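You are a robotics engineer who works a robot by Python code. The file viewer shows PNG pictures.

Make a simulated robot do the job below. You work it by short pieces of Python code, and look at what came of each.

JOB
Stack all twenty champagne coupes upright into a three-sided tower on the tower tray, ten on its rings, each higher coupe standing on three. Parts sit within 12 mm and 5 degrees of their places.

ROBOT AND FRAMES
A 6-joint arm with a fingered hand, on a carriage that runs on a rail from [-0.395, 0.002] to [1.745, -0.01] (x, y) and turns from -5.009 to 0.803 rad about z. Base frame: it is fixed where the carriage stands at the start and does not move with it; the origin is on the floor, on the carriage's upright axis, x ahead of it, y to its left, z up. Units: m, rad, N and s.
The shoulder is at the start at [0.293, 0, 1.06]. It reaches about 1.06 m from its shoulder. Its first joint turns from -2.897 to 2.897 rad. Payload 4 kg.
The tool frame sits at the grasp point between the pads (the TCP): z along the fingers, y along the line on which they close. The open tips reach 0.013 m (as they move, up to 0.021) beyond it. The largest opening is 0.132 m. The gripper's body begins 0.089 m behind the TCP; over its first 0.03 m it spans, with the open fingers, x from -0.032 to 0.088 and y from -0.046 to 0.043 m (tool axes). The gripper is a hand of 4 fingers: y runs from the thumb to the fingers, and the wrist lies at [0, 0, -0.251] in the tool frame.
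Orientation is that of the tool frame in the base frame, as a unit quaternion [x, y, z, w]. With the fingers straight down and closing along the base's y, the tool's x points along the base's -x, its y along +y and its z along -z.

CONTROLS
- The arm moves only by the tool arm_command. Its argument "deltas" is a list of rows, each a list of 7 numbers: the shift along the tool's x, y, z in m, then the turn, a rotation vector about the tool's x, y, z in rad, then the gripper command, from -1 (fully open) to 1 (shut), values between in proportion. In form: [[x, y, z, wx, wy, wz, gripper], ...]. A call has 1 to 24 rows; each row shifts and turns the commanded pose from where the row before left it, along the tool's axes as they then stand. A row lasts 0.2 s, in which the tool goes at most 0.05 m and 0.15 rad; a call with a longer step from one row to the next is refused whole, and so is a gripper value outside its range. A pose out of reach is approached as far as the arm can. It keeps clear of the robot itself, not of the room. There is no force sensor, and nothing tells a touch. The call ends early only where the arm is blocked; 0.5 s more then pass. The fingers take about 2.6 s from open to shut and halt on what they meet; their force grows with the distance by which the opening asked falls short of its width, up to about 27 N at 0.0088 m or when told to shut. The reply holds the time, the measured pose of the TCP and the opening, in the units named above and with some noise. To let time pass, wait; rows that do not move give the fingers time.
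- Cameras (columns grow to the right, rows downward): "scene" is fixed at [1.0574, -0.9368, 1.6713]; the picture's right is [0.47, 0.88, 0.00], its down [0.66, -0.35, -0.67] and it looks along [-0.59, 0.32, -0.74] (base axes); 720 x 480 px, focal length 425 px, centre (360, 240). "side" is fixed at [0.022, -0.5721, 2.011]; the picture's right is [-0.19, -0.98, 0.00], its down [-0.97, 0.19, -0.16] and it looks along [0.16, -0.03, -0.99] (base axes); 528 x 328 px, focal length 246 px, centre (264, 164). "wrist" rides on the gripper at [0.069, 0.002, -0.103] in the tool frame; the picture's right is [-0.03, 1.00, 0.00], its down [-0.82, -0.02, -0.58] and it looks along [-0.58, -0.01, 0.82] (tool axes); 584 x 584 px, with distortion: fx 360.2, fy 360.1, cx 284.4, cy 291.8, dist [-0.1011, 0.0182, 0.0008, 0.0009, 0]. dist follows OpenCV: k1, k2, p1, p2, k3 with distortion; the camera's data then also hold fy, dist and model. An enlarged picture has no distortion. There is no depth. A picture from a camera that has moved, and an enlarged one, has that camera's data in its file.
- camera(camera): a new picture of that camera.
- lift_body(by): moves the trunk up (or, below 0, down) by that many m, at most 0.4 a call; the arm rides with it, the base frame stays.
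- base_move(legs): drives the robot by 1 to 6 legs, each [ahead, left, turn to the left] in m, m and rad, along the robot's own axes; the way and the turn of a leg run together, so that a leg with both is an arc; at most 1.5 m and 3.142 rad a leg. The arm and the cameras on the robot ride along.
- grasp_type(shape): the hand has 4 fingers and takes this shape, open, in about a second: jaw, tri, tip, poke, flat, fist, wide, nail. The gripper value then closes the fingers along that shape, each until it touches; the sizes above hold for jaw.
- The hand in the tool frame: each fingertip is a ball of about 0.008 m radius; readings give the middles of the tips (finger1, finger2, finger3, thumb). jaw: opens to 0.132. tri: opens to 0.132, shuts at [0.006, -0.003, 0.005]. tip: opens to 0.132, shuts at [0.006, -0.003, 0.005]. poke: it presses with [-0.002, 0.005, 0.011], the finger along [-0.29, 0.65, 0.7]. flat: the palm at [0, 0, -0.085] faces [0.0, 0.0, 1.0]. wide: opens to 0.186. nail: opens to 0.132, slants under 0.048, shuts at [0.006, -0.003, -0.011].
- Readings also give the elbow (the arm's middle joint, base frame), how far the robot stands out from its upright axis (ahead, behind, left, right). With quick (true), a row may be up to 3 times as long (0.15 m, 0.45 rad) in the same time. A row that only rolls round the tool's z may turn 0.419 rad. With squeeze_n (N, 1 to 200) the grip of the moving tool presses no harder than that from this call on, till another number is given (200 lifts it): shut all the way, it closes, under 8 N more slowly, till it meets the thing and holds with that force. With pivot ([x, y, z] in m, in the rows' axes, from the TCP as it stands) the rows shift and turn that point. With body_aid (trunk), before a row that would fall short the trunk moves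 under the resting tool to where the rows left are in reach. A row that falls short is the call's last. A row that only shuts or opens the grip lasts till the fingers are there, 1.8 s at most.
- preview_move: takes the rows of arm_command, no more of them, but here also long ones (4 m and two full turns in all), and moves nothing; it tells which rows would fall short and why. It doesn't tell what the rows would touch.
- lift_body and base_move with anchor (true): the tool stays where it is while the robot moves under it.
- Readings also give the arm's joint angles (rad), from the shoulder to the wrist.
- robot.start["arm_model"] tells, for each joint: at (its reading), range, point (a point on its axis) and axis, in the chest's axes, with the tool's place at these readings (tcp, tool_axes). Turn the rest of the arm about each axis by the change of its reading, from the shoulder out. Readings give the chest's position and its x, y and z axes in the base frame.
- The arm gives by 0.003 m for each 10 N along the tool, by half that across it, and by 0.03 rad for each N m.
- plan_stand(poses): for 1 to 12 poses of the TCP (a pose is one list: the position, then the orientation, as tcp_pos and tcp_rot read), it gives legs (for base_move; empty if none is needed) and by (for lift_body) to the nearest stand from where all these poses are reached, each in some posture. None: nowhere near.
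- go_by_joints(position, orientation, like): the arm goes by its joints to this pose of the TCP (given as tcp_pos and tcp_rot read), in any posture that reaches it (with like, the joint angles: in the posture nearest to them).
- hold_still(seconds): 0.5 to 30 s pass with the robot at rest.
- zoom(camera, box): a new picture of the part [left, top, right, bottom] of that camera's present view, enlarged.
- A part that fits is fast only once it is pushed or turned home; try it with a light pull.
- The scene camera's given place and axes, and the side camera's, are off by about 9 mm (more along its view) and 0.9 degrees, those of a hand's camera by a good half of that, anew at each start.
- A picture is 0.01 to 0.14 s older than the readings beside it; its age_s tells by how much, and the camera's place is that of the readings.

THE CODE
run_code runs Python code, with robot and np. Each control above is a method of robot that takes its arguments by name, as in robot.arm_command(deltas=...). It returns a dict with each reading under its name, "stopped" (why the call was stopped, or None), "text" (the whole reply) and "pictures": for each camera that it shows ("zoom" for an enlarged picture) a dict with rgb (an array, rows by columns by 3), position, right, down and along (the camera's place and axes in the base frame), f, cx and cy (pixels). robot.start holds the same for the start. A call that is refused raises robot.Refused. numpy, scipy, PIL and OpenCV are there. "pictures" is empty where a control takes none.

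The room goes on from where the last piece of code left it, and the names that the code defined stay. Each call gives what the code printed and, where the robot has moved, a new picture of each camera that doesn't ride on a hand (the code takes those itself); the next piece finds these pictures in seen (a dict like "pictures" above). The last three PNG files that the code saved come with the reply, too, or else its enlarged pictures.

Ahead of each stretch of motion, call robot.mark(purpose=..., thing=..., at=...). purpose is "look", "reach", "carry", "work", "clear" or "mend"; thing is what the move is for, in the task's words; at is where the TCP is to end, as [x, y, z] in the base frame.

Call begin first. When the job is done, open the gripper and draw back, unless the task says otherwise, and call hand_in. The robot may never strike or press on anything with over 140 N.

Request:
begin()

```text
The code runs in /workdir/runs/start0.
time_s: 0.0
tcp_pos: [0.176, -0.4022, 1.0209]
tcp_rot: [0.001, 1.0, 0.0, 0.0]
width: 0.1319
shape: jaw
fingertips: [[0.0176, 0.0747, 0.0055], [-0.0179, 0.0745, 0.0049], [-0.0181, -0.0735, 0.0039], [0.0183, -0.0741, 0.0049]]
joint angles: [1.855, 0.14, 0.0, 2.1, 0.0, 0.902, 2.857]
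elbow: [0.2659, -0.0974, 1.4759]
trunk travel left (down, up): [-0.375, 0.253]
robot x, y, heading: [0.0021, -0.0015, 0.001]
stands out: [1.975, 0.626, 0.238, 0.485]
chest position: [0.2931, 0.0007, 1.0602]
chest axes: [[1.0, 0.0, 0.0], [0.0, 1.0, 0.0], [0.0, 0.0, 1.0]]
at 0 s; pictures: scene, side
```

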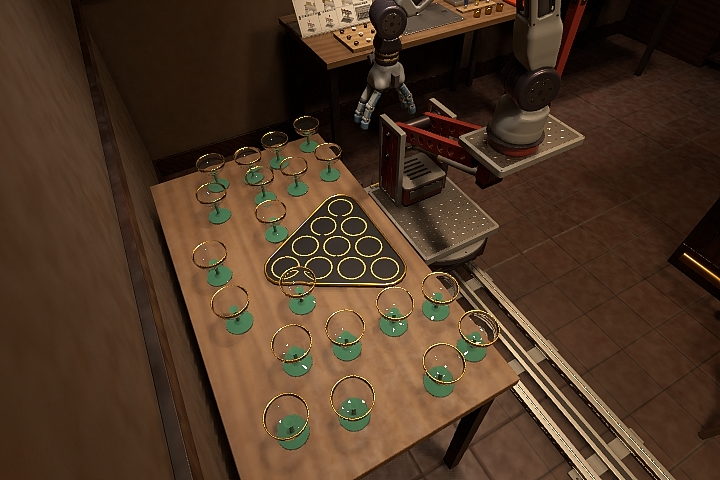

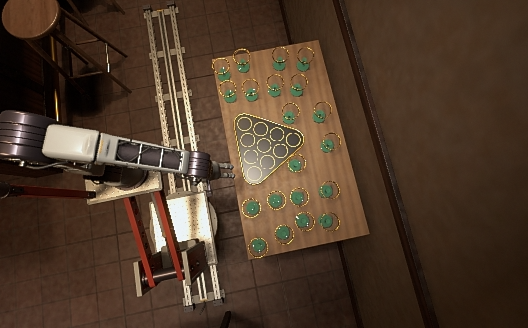

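```python
import json
s=robot.start
for k,v in s.items():
    if k=='pictures':
        for c,p in v.items(): print(c,{a:(b if a!='rgb' else b.shape) for a,b in p.items()})
    else: print(k,v)
from PIL import Image
r=robot.zoom(camera='scene',box=[130,90,520,480])
p=r['pictures']['zoom']; print({a:(b if a!='rgb' else b.shape) for a,b in p.items()})
Image.fromarray(p['rgb']).save('z1.png')
r=robot.zoom(camera='side',box=[190,30,390,270])
p=r['pictures']['zoom']; print({a:(b if a!='rgb' else b.shape) for a,b in p.items()})
Image.fromarray(p['rgb']).save('z2.png')
r=robot.camera(camera='wrist')
p=r['pictures']['wrist']; print({a:(b if a!='rgb' else b.shape) for a,b in p.items()})
Image.fromarray(p['rgb']).save('z3.png')
print(r['text'])
```

```text
stopped None
text time_s: 0.0
tcp_pos: [0.176, -0.4022, 1.0209]
tcp_rot: [0.001, 1.0, 0.0, 0.0]
width: 0.1319
shape: jaw
fingertips: [[0.0176, 0.0747, 0.0055], [-0.0179, 0.0745, 0.0049], [-0.0181, -0.0735, 0.0039], [0.0183, -0.0741, 0.0049]]
joint angles: [1.855, 0.14, 0.0, 2.1, 0.0, 0.902, 2.857]
elbow: [0.2659, -0.0974, 1.4759]
trunk travel left (down, up): [-0.375, 0.253]
robot x, y, heading: [0.0021, -0.0015, 0.001]
stands out: [1.975, 0.626, 0.238, 0.485]
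chest position: [0.2931, 0.0007, 1.0602]
chest axes: [[1.0, 0.0, 0.0], [0.0, 1.0, 0.0], [0.0, 0.0, 1.0]]
time_s 0.0
tcp_pos [0.176, -0.4022, 1.0209]
tcp_rot [0.001, 1.0, 0.0, 0.0]
width 0.1319
shape jaw
fingertips [[0.0176, 0.0747, 0.0055], [-0.0179, 0.0745, 0.0049], [-0.0181, -0.0735, 0.0039], [0.0183, -0.0741, 0.0049]]
joint angles [1.855, 0.14, 0.0, 2.1, 0.0, 0.902, 2.857]
elbow [0.2659, -0.0974, 1.4759]
trunk travel left (down, up) [-0.375, 0.253]
robot x, y, heading [0.0021, -0.0015, 0.001]
stands out [1.975, 0.626, 0.238, 0.485]
chest position [0.2931, 0.0007, 1.0602]
chest axes [[1.0, 0.0, 0.0], [0.0, 1.0, 0.0], [0.0, 0.0, 1.0]]
scene {'position': array([ 1.0574, -0.9368,  1.6713]), 'right': array([0.4703, 0.8825, 0.    ]), 'down': array([ 0.655 , -0.349 , -0.6702]), 'along': array([-0.5915,  0.3152, -0.7422]), 'f': 425.4, 'cx': 360.0, 'cy': 240.0, 'age_s': 0.027, 'rgb': (480, 720, 3)}
wrist {'position': array([ 0.106 , -0.3998,  1.1241]), 'right': array([ 2.410e-02,  9.997e-01, -7.000e-04]), 'down': array([ 0.8159, -0.0193,  0.578 ]), 'along': array([ 0.5778, -0.0145, -0.816 ]), 'f': 360.2, 'cx': 284.4, 'cy': 291.8, 'fy': 360.1, 'dist': array([-0.1011,  0.0182,  0.0008,  0.0009,  0.    ]), 'model': 'radial', 'age_s': 0.046, 'rgb': (584, 584, 3)}
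side {'position': array([ 0.022 , -0.5721,  2.011 ]), 'right': array([-0.1904, -0.9817,  0.    ]), 'down': array([-0.9687,  0.1879, -0.1623]), 'along': array([ 0.1593, -0.0309, -0.9867]), 'f': 245.6, 'cx': 264.0, 'cy': 164.0, 'age_s': 0.042, 'rgb': (328, 528, 3)}
arm_model {'at': [1.85494, 0.13928, 0.0, 2.09998, 0.0, 0.90234, 2.85745], 'range': [[-2.86234, 2.86234], [-1.46608, 2.05949], [0.0, 0.0], [0.03491, 2.56563], [-2.86234, 2.86234], [-2.00713, 2.00713], [-3.00197, 3.00197]], 'point': [[0.0, 0.0, -0.1625], [0.0, 0.0, 0.0], [-0.005, -0.0169, 0.126], [-0.0276, -0.0946, 0.4143], [-0.0611, -0.209, 0.3712], [-0.1173, -0.4016, 0.2127], [-0.1173, -0.4016, 0.1427]], 'axis': [[0.0, 0.0, -1.0], [0.9599, -0.2804, 0.0], [0.0, 0.0, 0.0], [0.9599, -0.2804, 0.0], [-0.2201, -0.7533, -0.6197], [0.9599, -0.2804, 0.0], [0.0, -0.0001, -1.0]], 'slides': [False, False, False, False, False, False, False], 'tcp': [-0.1173, -0.4017, -0.0386], 'tool_axes': [[-1.0, 0.0, 0.0], [0.0, 1.0, -0.0001], [0.0, -0.0001, -1.0]]}
{'position': array([ 1.0574, -0.9368,  1.6713]), 'right': array([0.4703, 0.8825, 0.    ]), 'down': array([ 0.655 , -0.349 , -0.6702]), 'along': array([-0.5915,  0.3152, -0.7422]), 'f': 523.6, 'cx': 403.1, 'cy': 184.6, 'age_s': 0.027, 'rgb': (480, 720, 3)}
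{'position': array([ 0.022 , -0.5721,  2.011 ]), 'right': array([-0.1904, -0.9817,  0.    ]), 'down': array([-0.9687,  0.1879, -0.1623]), 'along': array([ 0.1593, -0.0309, -0.9867]), 'f': 335.7, 'cx': 228.5, 'cy': 183.1, 'age_s': 0.042, 'rgb': (328, 528, 3)}
{'position': array([ 0.106 , -0.3998,  1.1241]), 'right': array([ 2.410e-02,  9.997e-01, -7.000e-04]), 'down': array([ 0.8159, -0.0193,  0.578 ]), 'along': array([ 0.5778, -0.0145, -0.816 ]), 'f': 360.2, 'cx': 284.4, 'cy': 291.8, 'fy': 360.1, 'dist': array([-0.1011,  0.0182,  0.0008,  0.0009,  0.    ]), 'model': 'radial', 'age_s': 0.046, 'rgb': (584, 584, 3)}
taken
at 0 s; pictures: z1.png, z2.png, z3.png
```

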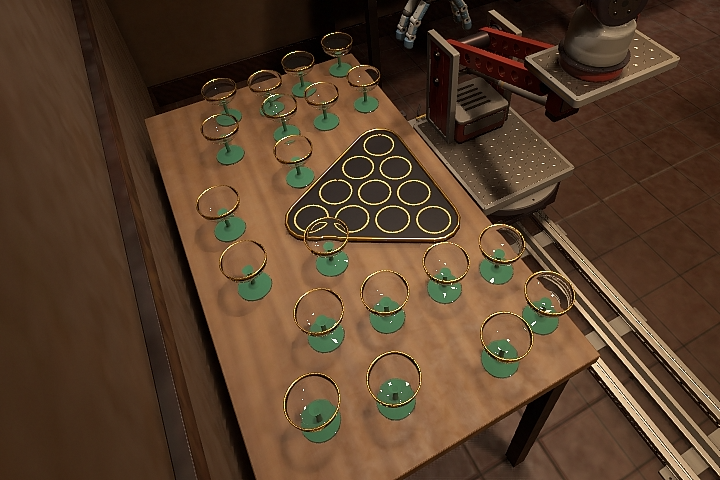

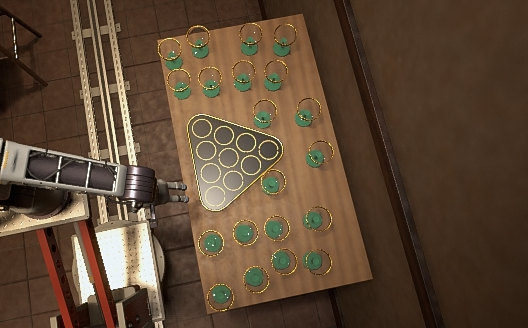

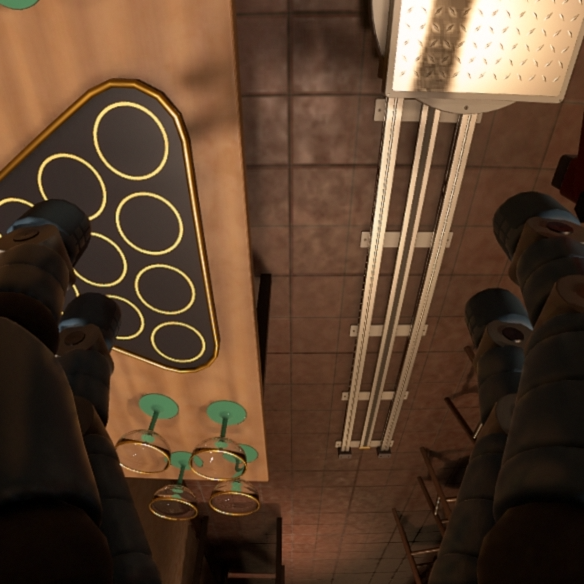

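```python
def Z(cam,box,name=None):
    r=robot.zoom(camera=cam,box=box); p=r['pictures']['zoom']
    if name: Image.fromarray(p['rgb']).save(name)
    return p
a=Z('scene',[180,110,360,230],'z1.png')
b=Z('scene',[240,330,420,450],'z2.png')
c=Z('wrist',[100,370,280,550],'z3.png')
for p in (a,b,c): print({a:(b if a!='rgb' else b.shape) for a,b in p.items()})
```

```text
{'position': array([ 1.0574, -0.9368,  1.6713]), 'right': array([0.4703, 0.8825, 0.    ]), 'down': array([ 0.655 , -0.349 , -0.6702]), 'along': array([-0.5915,  0.3152, -0.7422]), 'f': 1701.7, 'cx': 720.0, 'cy': 520.0, 'age_s': 0.027, 'rgb': (480, 720, 3)}
{'position': array([ 1.0574, -0.9368,  1.6713]), 'right': array([0.4703, 0.8825, 0.    ]), 'down': array([ 0.655 , -0.349 , -0.6702]), 'along': array([-0.5915,  0.3152, -0.7422]), 'f': 1701.7, 'cx': 480.0, 'cy': -360.0, 'age_s': 0.027, 'rgb': (480, 720, 3)}
{'position': array([ 0.106 , -0.3998,  1.1241]), 'right': array([ 2.410e-02,  9.997e-01, -7.000e-04]), 'down': array([ 0.8159, -0.0193,  0.578 ]), 'along': array([ 0.5778, -0.0145, -0.816 ]), 'f': 1047.3, 'cx': 589.1, 'cy': -228.6, 'age_s': 0.046, 'rgb': (584, 584, 3)}
at 0 s; pictures: z1.png, z2.png, z3.png
```

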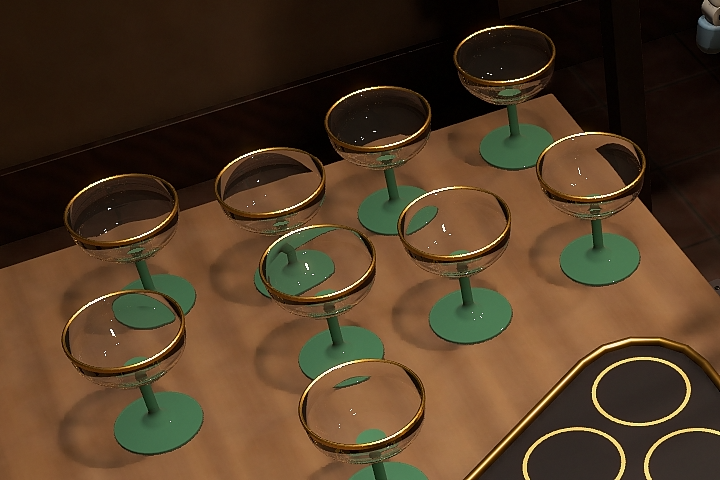

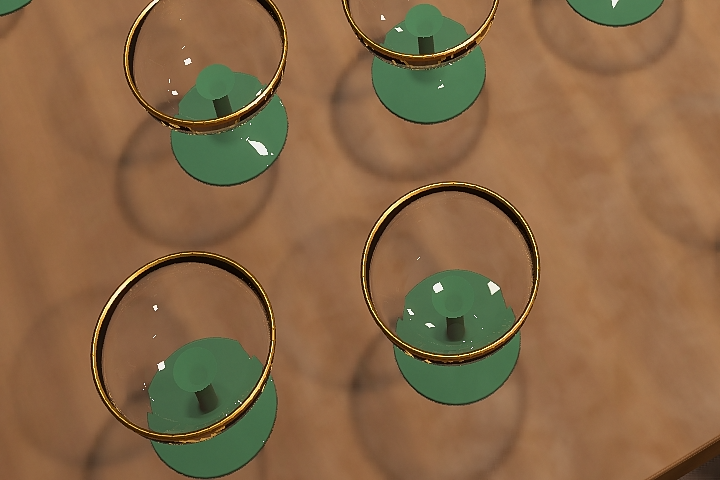

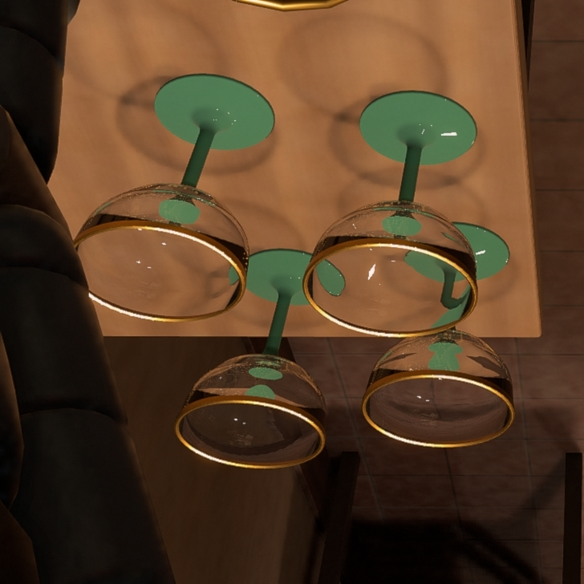

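```python
import cv2
def mosaic(cam,x0,y0,nx,ny,tw,th):
    rows=[];first=None
    for j in range(ny):
        row=[]
        for i in range(nx):
            p=Z(cam,[x0+i*tw,y0+j*th,x0+(i+1)*tw,y0+(j+1)*th])
            if first is None: first=p
            row.append(p['rgb'])
            #print(p['f'],p['cx'],p['cy'],p['rgb'].shape)
        rows.append(np.hstack(row))
    m=dict(first); m['rgb']=np.vstack(rows); return m
MS=mosaic('scene',120,80,4,5,120,80)
print(MS['f'],MS['cx'],MS['cy'],MS['rgb'].shape)
for b in ([200,30,288,30+328/6],[288,30,376,30+328/6],[200,30+328/6,288,30+2*328/6]):
    p=Z('side',b); print(p['f'],p['cx'],p['cy'],p['rgb'].shape)
MD=mosaic('side',200,30,2,5,88,328/6)
print(MD['f'],MD['cx'],MD['cy'],MD['rgb'].shape)
Image.fromarray(MS['rgb']).save('ms.png'); Image.fromarray(MD['rgb']).save('md.png')
```

```text
2552.6 1440.0 960.0 (2400, 2880, 3)
1472.8 383.9 803.5 (328, 528, 3)
1472.8 -143.8 803.5 (328, 528, 3)
1473.7 384.0 476.0 (328, 528, 3)
1472.8 383.9 803.5 (1640, 1056, 3)
at 0 s; pictures: md.png
```

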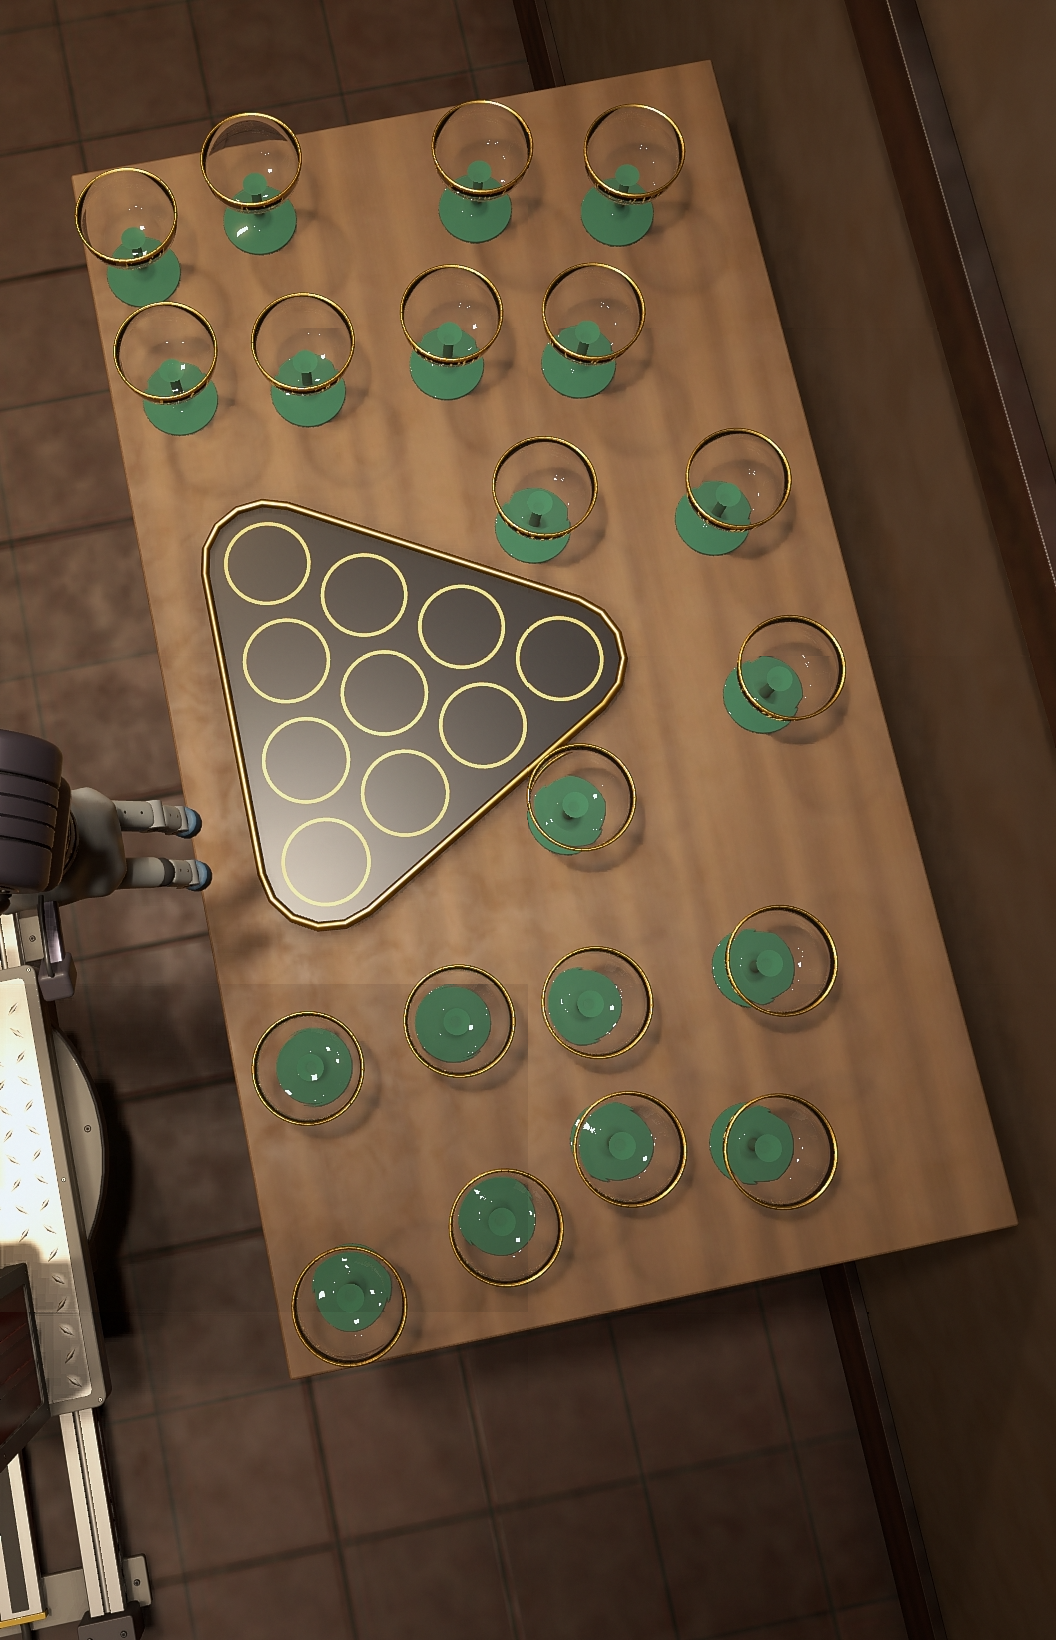

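```python
def mosaic(cam,box,scale=6):
    W,H={'scene':(720,480),'side':(528,328),'wrist':(584,584)}[cam]
    base=robot.camera(camera=cam)['pictures'][cam]
    x0,y0,x1,y1=box
    f0={'scene':425.43,'side':245.62,'wrist':360.2}[cam]
    F=f0*scale; CX=(base['cx']-x0)*scale; CY=(base['cy']-y0)*scale
    ow,oh=int((x1-x0)*scale),int((y1-y0)*scale)
    out=np.zeros((oh,ow,3),np.uint8)
    tw,th=W/scale,H/scale
    sx,sy=tw-2,th-2
    nx=int(np.ceil((x1-x0)/sx)); ny=int(np.ceil((y1-y0)/sy))
    for j in range(ny):
        for i in range(nx):
            bx=min(max(x0+i*sx-1,0),W-tw); by=min(max(y0+j*sy-1,0),H-th)
            p=Z(cam,[bx,by,bx+tw,by+th])
            k=F/p['f']
            # continuous coords: u = cx + f*x, pixel i centre = i+0.5
            M=np.array([[k,0,CX-0.5-k*(p['cx']-0.5)],[0,k,CY-0.5-k*(p['cy']-0.5)]])
            w=cv2.warpAffine(p['rgb'],M,(ow,oh),flags=cv2.INTER_LINEAR)
            m=cv2.warpAffine(np.full(p['rgb'].shape[:2],255,np.uint8),M,(ow,oh),flags=cv2.INTER_LINEAR)==255
            out[m]=w[m]
    m={k:base[k] for k in ('position','right','down','along')}
    m.update(f=F,cx=CX,cy=CY,rgb=out,cam=cam)
    return m
MS=mosaic('scene',[140,100,530,480]); MD=mosaic('side',[200,30,380,270])
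Image.fromarray(MS['rgb']).resize((1170,1140),Image.LANCZOS).save('ms.png')
print(MS['rgb'].shape,MD['rgb'].shape,MS['cx'],MS['cy'],MD['cx'],MD['cy'])
```

```text
(2280, 2340, 3) (1440, 1080, 3) 1320.0 840.0 384.0 804.0
at 0 s; pictures: ms.png
```

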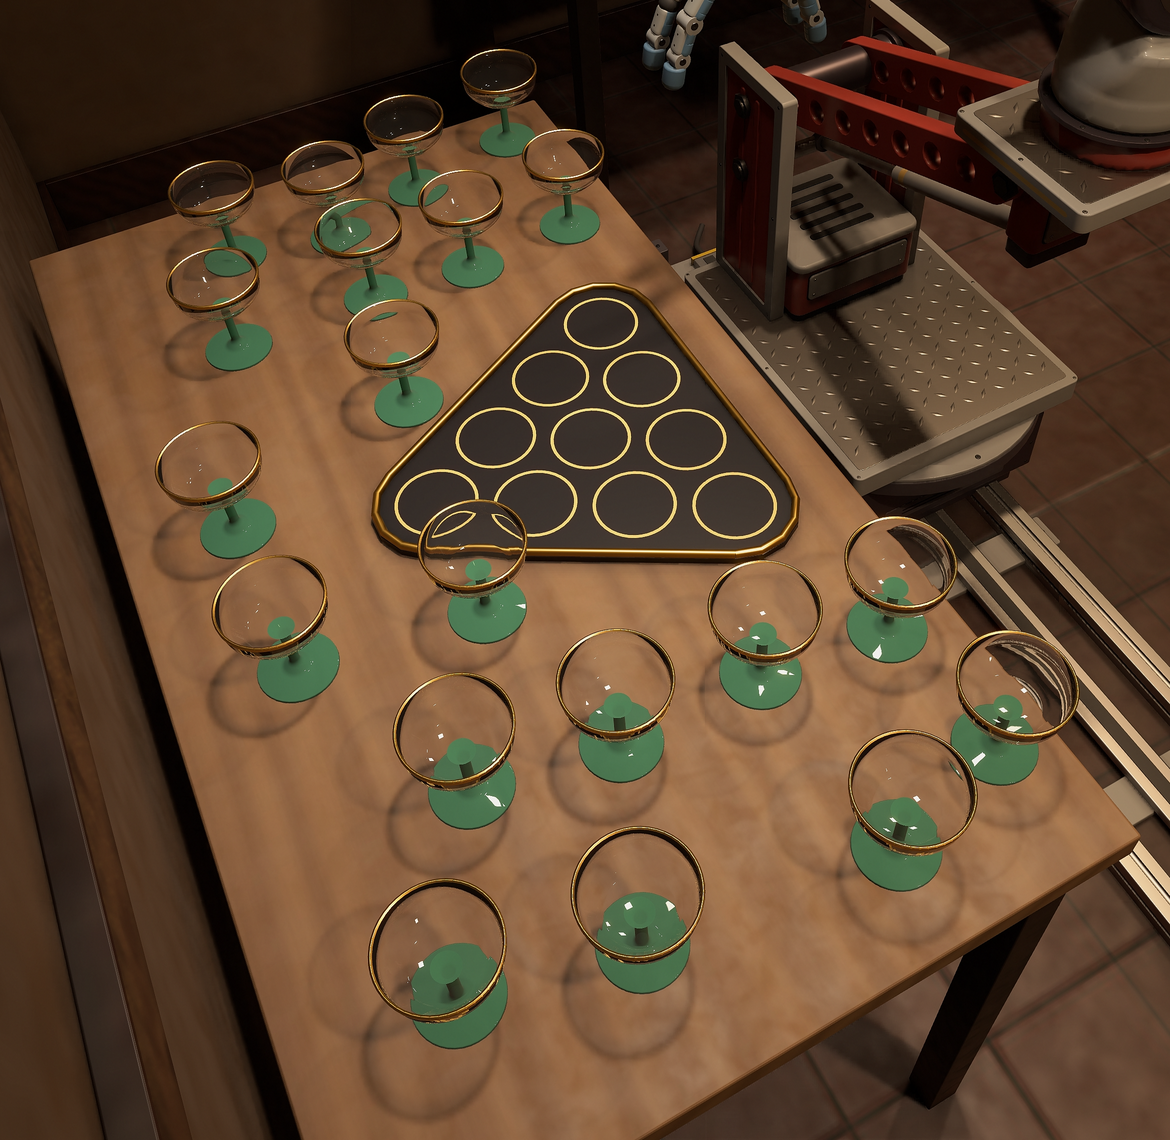

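```python
from scipy.optimize import least_squares
from scipy.spatial.transform import Rotation as Rot
names=list('ABCDEFGHIJKLMNOPQRST')
rim_d=np.array([(126,216),(251,161),(482,148),(634,152),(165,351),(302,342),(451,313),(593,311),(545,487),(738,479),(791,667),(581,797),(781,960),(597,1002),(459,1021),(308,1068),(780,1151),(630,1149),(506,1227),(349,1306)],float)
rim_s=2*np.array([(1017,685),(912,791),(637,893),(437,949),(900,564),(765,611),(615,682),(454,729),(472,546),(269,604),(208,463),(391,334),(212,280),(358,229),(461,199),(563,155),(211,188),(322,168),(403,121),(498,72)],float)
ring_d=np.array([(267,563),(364,594),(461,626),(559,658),(286,660),(384,692),(482,725),(305,759),(405,792),(326,861)],float)
ring_s=2*np.array([(734,505),(634,504),(535,503),(437,502),(686,439),(590,438),(495,437),(641,379),(550,378),(601,323)],float)
def Rc(c):
    M=np.array([c['right'],c['down'],c['along']]).T
    u,_,vt=np.linalg.svd(M); return u@vt
def proj(c,P):
    q=(np.asarray(P)-c['position'])@Rc(c)
    x=q[...,0]/q[...,2]; y=q[...,1]/q[...,2]
    if c.get('dist') is not None:
        k1,k2,p1,p2,k3=c['dist']; r2=x*x+y*y; g=1+k1*r2+k2*r2*r2
        x,y=x*g+2*p1*x*y+p2*(r2+2*x*x), y*g+p1*(r2+2*y*y)+2*p2*x*y
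    return np.stack([c['cx']+c['f']*x,c['cy']+c.get('fy',c['f'])*y],-1)
def ray(c,uv):
    uv=np.asarray(uv,float)
    x=(uv[...,0]-c['cx'])/c['f']; y=(uv[...,1]-c['cy'])/c.get('fy',c['f'])
    if c.get('dist') is not None:
        k1,k2,p1,p2,k3=c['dist']; x0,y0=x.copy(),y.copy()
        for _ in range(15):
            r2=x*x+y*y; g=1+k1*r2+k2*r2*r2
            x,y=(x0-2*p1*x*y-p2*(r2+2*x*x))/g,(y0-p1*(r2+2*y*y)-2*p2*x*y)/g
    d=np.stack([x,y,np.ones_like(x)],-1)@Rc(c).T
    return d/np.linalg.norm(d,axis=-1,keepdims=True)
def onz(c,uv,z):
    d=ray(c,uv); t=(z-c['position'][2])/d[...,2]; return c['position']+d*t[...,None]
def tri(cs,uvs):
    A=np.zeros((3,3));b=np.zeros(3)
    for c,uv in zip(cs,uvs):
        d=ray(c,uv); M=np.eye(3)-np.outer(d,d); A+=M;b+=M@c['position']
    P=np.linalg.solve(A,b)
    return P,[np.linalg.norm(np.cross(P-c['position'],ray(c,uv))) for c,uv in zip(cs,uvs)]
np.set_printoptions(precision=4,suppress=True,linewidth=160)
for n,a,b in zip(names,rim_d,rim_s): print(n,*tri([MD,MS],[a,b]))
for a,b in zip(ring_d,ring_s): print(*tri([MD,MS],[a,b]))
for a,b in zip([(72,176),(1017,1224),(290,1378)],[(1138,838),(30,260),(533,101)]): print(*tri([MD,MS],[np.array(a,float),2.*np.array(b)]))
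```

```text
A [ 0.7541 -0.4851  0.8498] [np.float64(0.004469929859320259), np.float64(0.004469929859320314)]
B [ 0.7852 -0.5995  0.8476] [np.float64(0.00387993672994033), np.float64(0.0038799367299403153)]
C [ 0.7589 -0.7982  0.8465] [np.float64(0.003080810696652999), np.float64(0.0030808106966530757)]
D [ 0.7306 -0.9265  0.8453] [np.float64(0.0031150803929860657), np.float64(0.003115080392986205)]
E [ 0.6255 -0.4975  0.8504] [np.float64(0.004114951999522535), np.float64(0.004114951999522487)]
F [ 0.6121 -0.6125  0.8483] [np.float64(0.0036333256374250157), np.float64(0.003633325637424913)]
G [ 0.6133 -0.7412  0.8484] [np.float64(0.0032983171081002447), np.float64(0.0032983171081003124)]
H [ 0.5925 -0.8596  0.8472] [np.float64(0.003415481759124789), np.float64(0.003415481759124757)]
I [ 0.4476 -0.7867  0.8464] [np.float64(0.004026599793680666), np.float64(0.004026599793680783)]
J [ 0.424  -0.946   0.8449] [np.float64(0.003984816922452301), np.float64(0.003984816922452222)]
K [ 0.2592 -0.951   0.8443] [np.float64(0.004643646721840928), np.float64(0.004643646721840863)]
L [ 0.1867 -0.7603  0.8471] [np.float64(0.004411528679473688), np.float64(0.004411528679473688)]
M [ 0.0296 -0.8873  0.844 ] [np.float64(0.004992891523994096), np.float64(0.004992891523994164)]
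N [ 0.0254 -0.7376  0.846 ] [np.float64(0.00514175857554452), np.float64(0.005141758575544736)]
O [ 0.0317 -0.6285  0.8477] [np.float64(0.005149478841321823), np.float64(0.005149478841322038)]
P [ 0.0189 -0.5063  0.852 ] [np.float64(0.0052680524817716404), np.float64(0.005268052481771675)]
Q [-0.1128 -0.8512  0.8451] [np.float64(0.005776939132511297), np.float64(0.0057769391325116085)]
R [-0.0891 -0.7382  0.8462] [np.float64(0.005441483216404315), np.float64(0.005441483216404133)]
S [-0.1278 -0.6327  0.8469] [np.float64(0.005262800770893768), np.float64(0.005262800770893407)]
T [-0.1611 -0.5043  0.851 ] [np.float64(0.005305711126185955), np.float64(0.00530571112618605)]
[ 0.4562 -0.5463  0.7647] [np.float64(0.0050044955112305434), np.float64(0.005004495511230389)]
[ 0.412  -0.625   0.7639] [np.float64(0.004875394838866327), np.float64(0.004875394838866247)]
[ 0.3675 -0.703   0.7623] [np.float64(0.004831458547523968), np.float64(0.004831458547523922)]
[ 0.3232 -0.781   0.7609] [np.float64(0.005214982363563717), np.float64(0.005214982363563996)]
[ 0.3664 -0.5467  0.7648] [np.float64(0.005282443164912485), np.float64(0.005282443164912403)]
[ 0.3219 -0.6253  0.764 ] [np.float64(0.0049015924692179655), np.float64(0.004901592469218001)]
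[ 0.277  -0.7034  0.7624] [np.float64(0.0046082770718207456), np.float64(0.004608277071821028)]
[ 0.2766 -0.5473  0.7647] [np.float64(0.004820573778596487), np.float64(0.004820573778596405)]
[ 0.232  -0.6259  0.7638] [np.float64(0.0052571153001696215), np.float64(0.005257115300169399)]
[ 0.1864 -0.5478  0.765 ] [np.float64(0.005823294000199823), np.float64(0.005823294000199808)]
[ 0.8642 -0.4351  0.7542] [np.float64(0.0049600441094704495), np.float64(0.004960044109470257)]
[-0.2185 -1.0517  0.7483] [np.float64(0.007786851261361675), np.float64(0.007786851261361593)]
[-0.222  -0.4412  0.7558] [np.float64(0.0058735881208926664), np.float64(0.005873588120892516)]
at 0 s; pictures: none, as the robot has not moved
```

```python
def crop(m,c,h,s=3):
    x,y=int(c[0]),int(c[1]); im=m['rgb'][max(y-h,0):y+h,max(x-h,0):x+h]
    return cv2.resize(im,None,fx=s,fy=s,interpolation=cv2.INTER_CUBIC)
Image.fromarray(np.hstack([crop(MD,rim_d[4]+[0,15],80,4),crop(MD,rim_d[14],80,4)])).save('z1.png')
Image.fromarray(np.hstack([crop(MS,rim_s[15]+[0,70],160,2),crop(MS,rim_s[5]+[0,40],160,2)])).save('z2.png')
w=Z('wrist',[180,385,277,482],'z3.png')
```

```text
at 0 s; pictures: z1.png, z2.png, z3.png
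```

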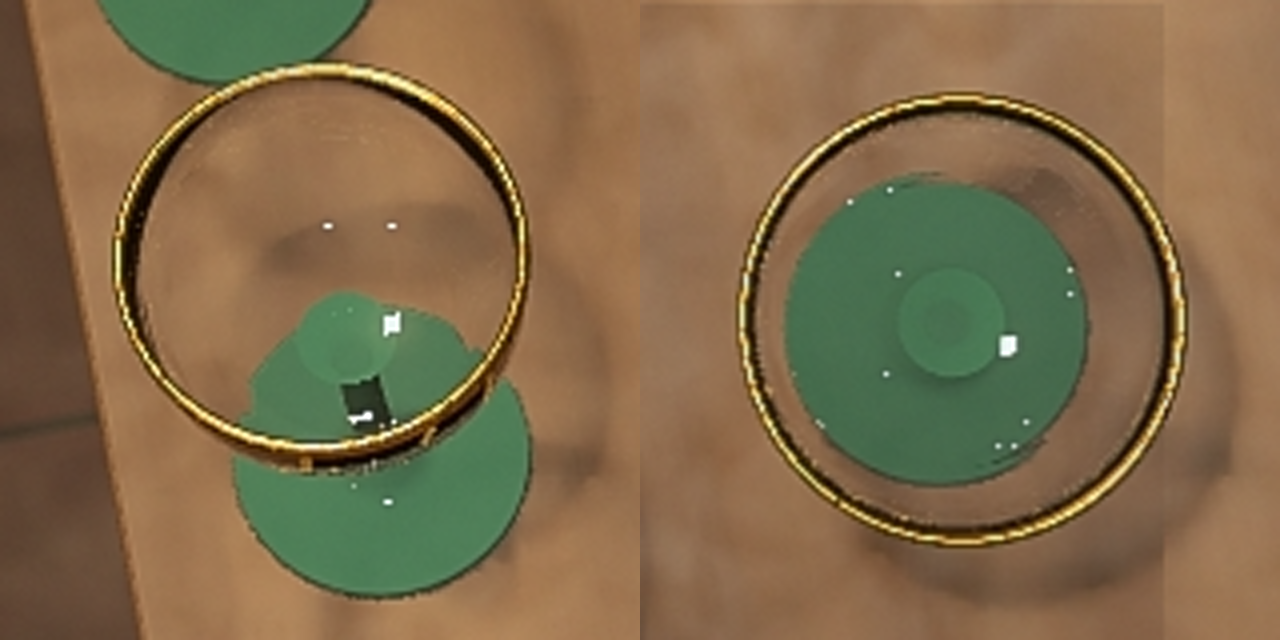

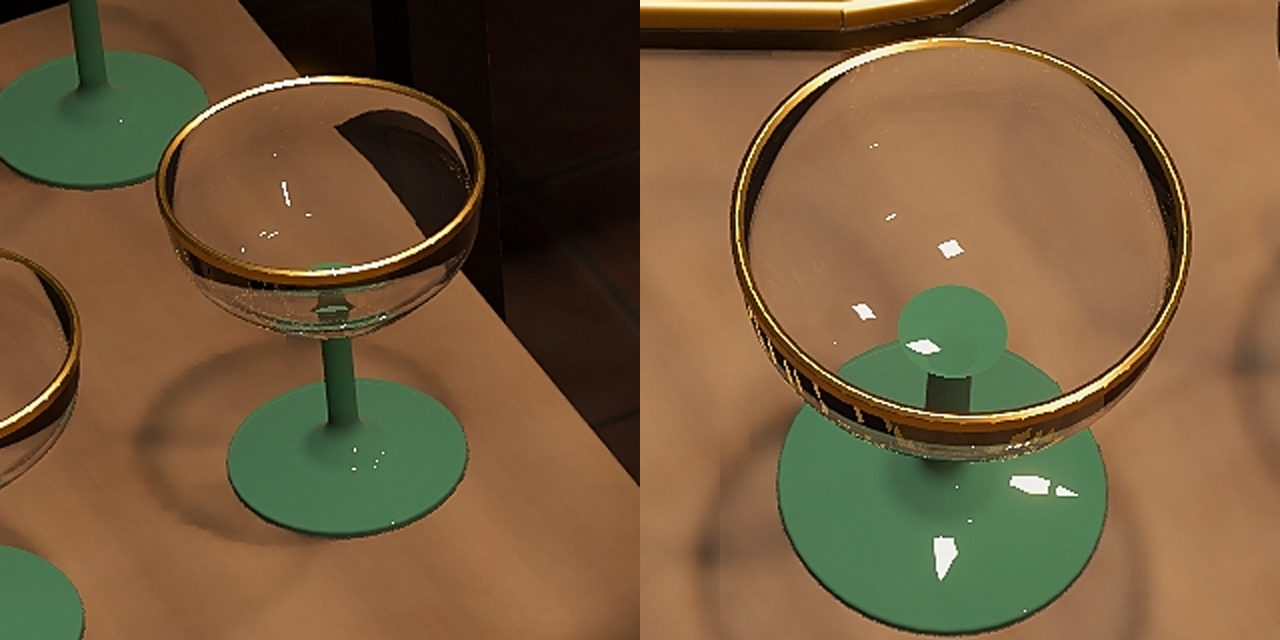

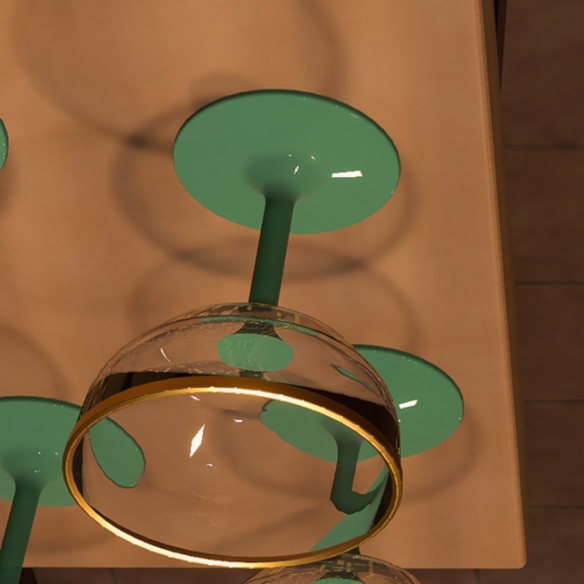

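```python
from scipy.ndimage import map_coordinates, gaussian_filter
def circ(C,r,n=90,th=None):
    t=np.linspace(0,2*np.pi,n,endpoint=False) if th is None else th
    return np.asarray(C)+r*np.stack([np.cos(t),np.sin(t),0*t],-1)
def feat(im,kind):
    key='_f'+kind
    if key not in im:
        a=im['rgb'].astype(np.float32)
        if kind=='gold': f=0.5*a[...,0]+0.8*a[...,1]-0.6*a[...,2]
        elif kind=='green': f=(a[...,1]-a[...,0])/(a[...,1]+a[...,0]+20)*200
        im[key]=gaussian_filter(f,0.7)
    return im[key]
def ridge(im,C,r,win=0.004,n=120,wid=0.0015,thr=12):
    F=feat(im,'gold'); P=circ(C,r,n); uv=proj(im,P)
    t=np.roll(uv,-1,0)-np.roll(uv,1,0); nn=np.stack([t[:,1],-t[:,0]],-1); nn/=np.linalg.norm(nn,axis=1,keepdims=True)
    sc=im['f']/np.linalg.norm(np.asarray(C)-im['position'])
    W=max(win*sc,2.5); w=max(wid*sc,1.5)
    s=np.arange(-W,W+1e-6,0.25)
    def samp(off):
        q=uv[:,None,:]+nn[:,None,:]*(s+off)[None,:,None]
        return map_coordinates(F,[q[...,1]-0.5,q[...,0]-0.5],order=1,mode='constant',cval=np.nan)
    c=(samp(0)*2+samp(w*0.3)+samp(-w*0.3))/4; v=c-0.5*(samp(w*1.2)+samp(-w*1.2))
    v=np.nan_to_num(v,nan=-99); k=v.argmax(1); ok=(v.max(1)>thr)&(k>0)&(k<len(s)-1)
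    return (uv+nn*s[k][:,None])[ok]
def circres(im,uv,C,r):
    # signed image distance (px) of points to projected circle
    q=onz(im,uv,C[2]); d=q-C; th=np.arctan2(d[:,1],d[:,0])
    p0=proj(im,circ(C,r,th=th)); p1=proj(im,circ(C,r,th=th+1e-3)); t=p1-p0; t/=np.linalg.norm(t,axis=1,keepdims=True)
    e=uv-p0; return e[:,0]*t[:,1]-e[:,1]*t[:,0]
def fit1(im,C,r,wins=(0.006,0.003,0.002),freer=True,**kw):
    C=np.array(C,float)
    for w in wins:
        uv=ridge(im,C,r,win=w,**kw)
        if len(uv)<15: return None
        f=lambda x: circres(im,uv,np.array([x[0],x[1],C[2]]),x[2] if freer else r)
        sc=im['f']/np.linalg.norm(C-im['position'])
        o=least_squares(f,[C[0],C[1],r],loss='cauchy',f_scale=max(0.0005*sc,0.4),x_scale=1e-3)
        C[:2]=o.x[:2]; r=o.x[2] if freer else r
    e=f(o.x); good=np.abs(e)<max(0.0009*sc,0.7)
    return C,r,uv[good],np.std(e[good])/sc
obs=[]  # (image key, feature key, uv)
IM={'side':MD,'scene':MS}
for key,im,rims,rings in (('side',MD,rim_d,ring_d),('scene',MS,rim_s,ring_s)):
    for n,uv in zip(names,rims):
        o=fit1(im,onz(im,uv,0.847),0.042); obs.append((key,n,o[2])); print(key,n,o[0],round(o[1],4),len(o[2]),round(o[3]*1e3,2))
    for n,uv in enumerate(rings):
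        o=fit1(im,onz(im,uv,0.763),0.036); obs.append((key,n,o[2])); print(key,n,o[0],round(o[1],4),len(o[2]),round(o[3]*1e3,2))
```

```text
side A [ 0.7545 -0.4888  0.847 ] 0.0426 120 0.2
side B [ 0.7855 -0.6032  0.847 ] 0.0426 118 0.19
side C [ 0.7592 -0.8013  0.847 ] 0.0425 108 0.17
side D [ 0.7305 -0.9294  0.847 ] 0.0425 91 0.15
side E [ 0.6257 -0.5011  0.847 ] 0.0426 120 0.18
side F [ 0.6117 -0.6165  0.847 ] 0.0425 120 0.19
side G [ 0.6132 -0.7449  0.847 ] 0.0425 120 0.17
side H [ 0.5917 -0.8631  0.847 ] 0.0425 113 0.15
side I [ 0.4471 -0.7902  0.847 ] 0.0425 120 0.16
side J [ 0.4235 -0.9497  0.847 ] 0.0425 110 0.14
side K [ 0.2577 -0.9553  0.847 ] 0.0425 108 0.16
side L [ 0.1856 -0.7647  0.847 ] 0.0426 114 0.13
side M [ 0.0281 -0.892   0.847 ] 0.0425 115 0.15
side N [ 0.0239 -0.7423  0.847 ] 0.0426 120 0.17
side O [ 0.0303 -0.6335  0.847 ] 0.0427 120 0.14
side P [ 0.017  -0.5108  0.847 ] 0.0427 119 0.12
side Q [-0.1144 -0.8569  0.847 ] 0.0426 113 0.15
side R [-0.0905 -0.7432  0.847 ] 0.0427 118 0.14
side S [-0.1297 -0.6375  0.847 ] 0.0427 120 0.14
side T [-0.1637 -0.5092  0.847 ] 0.0427 120 0.13
side 0 [ 0.4542 -0.5511  0.763 ] 0.0365 120 0.11
side 1 [ 0.4097 -0.6295  0.763 ] 0.0365 120 0.1
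side 2 [ 0.3652 -0.7079  0.763 ] 0.0365 120 0.09
side 3 [ 0.3207 -0.7862  0.763 ] 0.0365 120 0.1
side 4 [ 0.3641 -0.5518  0.763 ] 0.0366 120 0.11
side 5 [ 0.3196 -0.6302  0.763 ] 0.0365 120 0.09
side 6 [ 0.2751 -0.7086  0.763 ] 0.0365 120 0.1
side 7 [ 0.274  -0.5526  0.763 ] 0.0366 120 0.09
side 8 [ 0.2295 -0.6309  0.763 ] 0.0365 120 0.09
side 9 [ 0.1839 -0.5532  0.763 ] 0.0366 120 0.07
scene A [ 0.7527 -0.4768  0.847 ] 0.0431 119 0.3
scene B [ 0.7845 -0.5933  0.847 ] 0.043 120 0.32
scene C [ 0.7592 -0.7938  0.847 ] 0.0426 120 0.27
scene D [ 0.7313 -0.9222  0.847 ] 0.0425 120 0.26
scene E [ 0.6228 -0.4889  0.847 ] 0.0432 120 0.31
scene F [ 0.6098 -0.6063  0.847 ] 0.043 116 0.29
scene G [ 0.6124 -0.7362  0.847 ] 0.0427 119 0.32
scene H [ 0.5921 -0.855   0.847 ] 0.0425 120 0.26
scene I [ 0.4466 -0.7811  0.847 ] 0.0426 118 0.26
scene J [ 0.4253 -0.9407  0.847 ] 0.0423 105 0.25
scene K [ 0.2606 -0.9453  0.847 ] 0.0421 92 0.28
scene L [ 0.1855 -0.754   0.847 ] 0.0425 90 0.3
scene M [ 0.0317 -0.8807  0.847 ] 0.0421 99 0.31
scene N [ 0.0242 -0.7309  0.847 ] 0.0424 103 0.35
scene O [ 0.028  -0.6213  0.847 ] 0.0425 95 0.32
scene P [ 0.0117 -0.4967  0.847 ] 0.0427 113 0.35
scene Q [-0.1101 -0.8452  0.847 ] 0.0423 108 0.35
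scene R [-0.0896 -0.7312  0.847 ] 0.0424 108 0.35
scene S [-0.1311 -0.625   0.847 ] 0.0427 116 0.41
scene T [-0.1683 -0.4951  0.847 ] 0.0429 119 0.41
scene 0 [ 0.4567 -0.5402  0.763 ] 0.0368 120 0.21
scene 1 [ 0.4131 -0.6193  0.763 ] 0.0367 120 0.22
scene 2 [ 0.3695 -0.6979  0.763 ] 0.0364 95 0.18
scene 3 [ 0.3269 -0.7764  0.763 ] 0.0368 99 0.26
scene 4 [ 0.3665 -0.5406  0.763 ] 0.0368 120 0.23
scene 5 [ 0.3231 -0.6197  0.763 ] 0.0367 120 0.23
scene 6 [ 0.2799 -0.6985  0.763 ] 0.0366 120 0.23
scene 7 [ 0.2764 -0.541   0.763 ] 0.0368 120 0.24
scene 8 [ 0.2332 -0.6201  0.763 ] 0.0366 120 0.25
scene 9 [ 0.1864 -0.5415  0.763 ] 0.0367 120 0.27
at 0 s; pictures: none, as the robot has not moved
```

```python
W0=Z('wrist',[0,70,320,390],'z3.png'); W1=Z('wrist',[100,370,280,550])
h1=Z('scene',[325,45,460,135],'z1.png')
h2=Z('side',[170,140,258,140+328/6],'z2.png')
print(h1['f'],h1['cx'],h1['cy'],h2['f'],h2['cx'],h2['cy'])
def tooltips(r):
    R=Rot.from_quat(r['tcp_rot']).as_matrix(); return np.array(r['tcp_pos'])+np.array(r['fingertips'])@R.T
T0=tooltips(robot.start); print(T0); print(proj(h1,T0)); print(proj(h2,T0))
r=robot.camera(camera='side'); print(r.keys())
```

```text
2269.0 186.7 1040.0 1472.8 563.8 143.9
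[[ 0.1585 -0.3275  1.0154]
 [ 0.194  -0.3277  1.016 ]
 [ 0.194  -0.4757  1.017 ]
 [ 0.1576 -0.4763  1.016 ]]
[[402.3186 361.7942]
 [437.6262 393.3008]
 [188.3459 467.6962]
 [154.0301 433.7466]]
[[170.4609 255.1257]
 [162.905  203.7821]
 [377.2271 162.7267]
 [387.2982 214.82  ]]
dict_keys(['stopped', 'text', 'taken', 'pictures'])
at 0 s; pictures: z3.png, z1.png, z2.png
```

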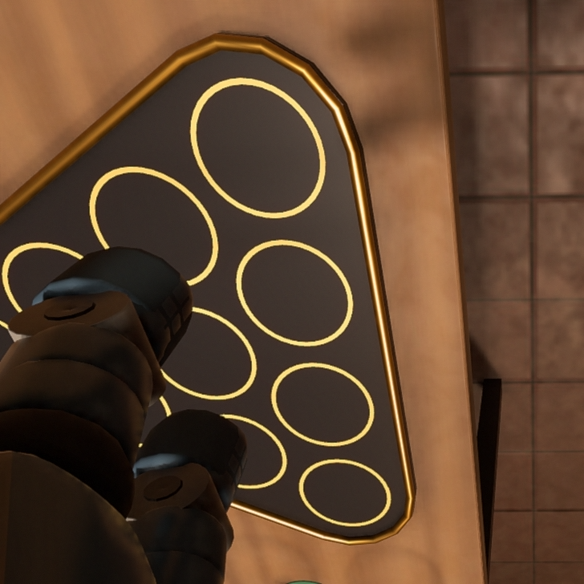

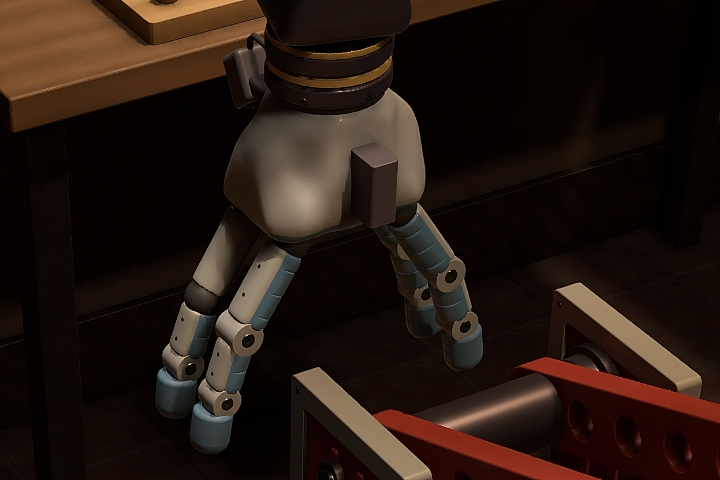

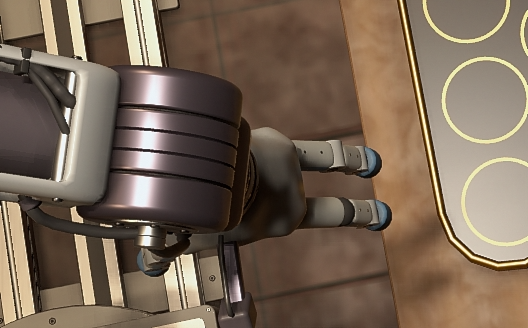

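```python
h1=Z('scene',[340,90,460,170]); h2=Z('side',[200,145,288,145+328/6])
def draw(im,P,col=(255,0,0),s=1):
    for u in proj(im,np.atleast_2d(P)):
        cv2.circle(im['rgb'],(int(round((u[0]-.5)*16)),int(round((u[1]-.5)*16))),16*s,col,-1,cv2.LINE_AA,4)
h1['rgb']=h1['rgb'].copy(); h2['rgb']=h2['rgb'].copy()
draw(h1,T0); draw(h2,T0)
Image.fromarray(cv2.resize(h1['rgb'][0:280,50:480],None,fx=3,fy=3,interpolation=cv2.INTER_CUBIC)).save('z1.png')
Image.fromarray(cv2.resize(h2['rgb'][80:230,50:250],None,fx=5,fy=5,interpolation=cv2.INTER_CUBIC)).save('z2.png')
w=Z('wrist',[400,170,584,354]); w['rgb']=np.clip((w['rgb']/255.)**0.5*255,0,255).astype(np.uint8); draw(w,T0,s=3)
Image.fromarray(w['rgb']).save('z3.png'); print(w['f'],w['cx'],w['cy'],proj(w,T0))
print(proj(h1,T0),proj(h2,T0))
```

```text
1011.7 -328.2 384.4 [[ 303.2074  201.3787]
 [ 215.8955  442.7604]
 [-863.5294  466.5763]
 [-966.2826  223.4565]]
[[362.5685 137.0259]
 [402.2892 172.4705]
 [121.8516 256.1645]
 [ 83.2467 217.9716]] [[ -9.4391 225.1257]
 [-16.995  173.7821]
 [197.3271 132.7267]
 [207.3982 184.82  ]]
at 0 s; pictures: z1.png, z2.png, z3.png
```

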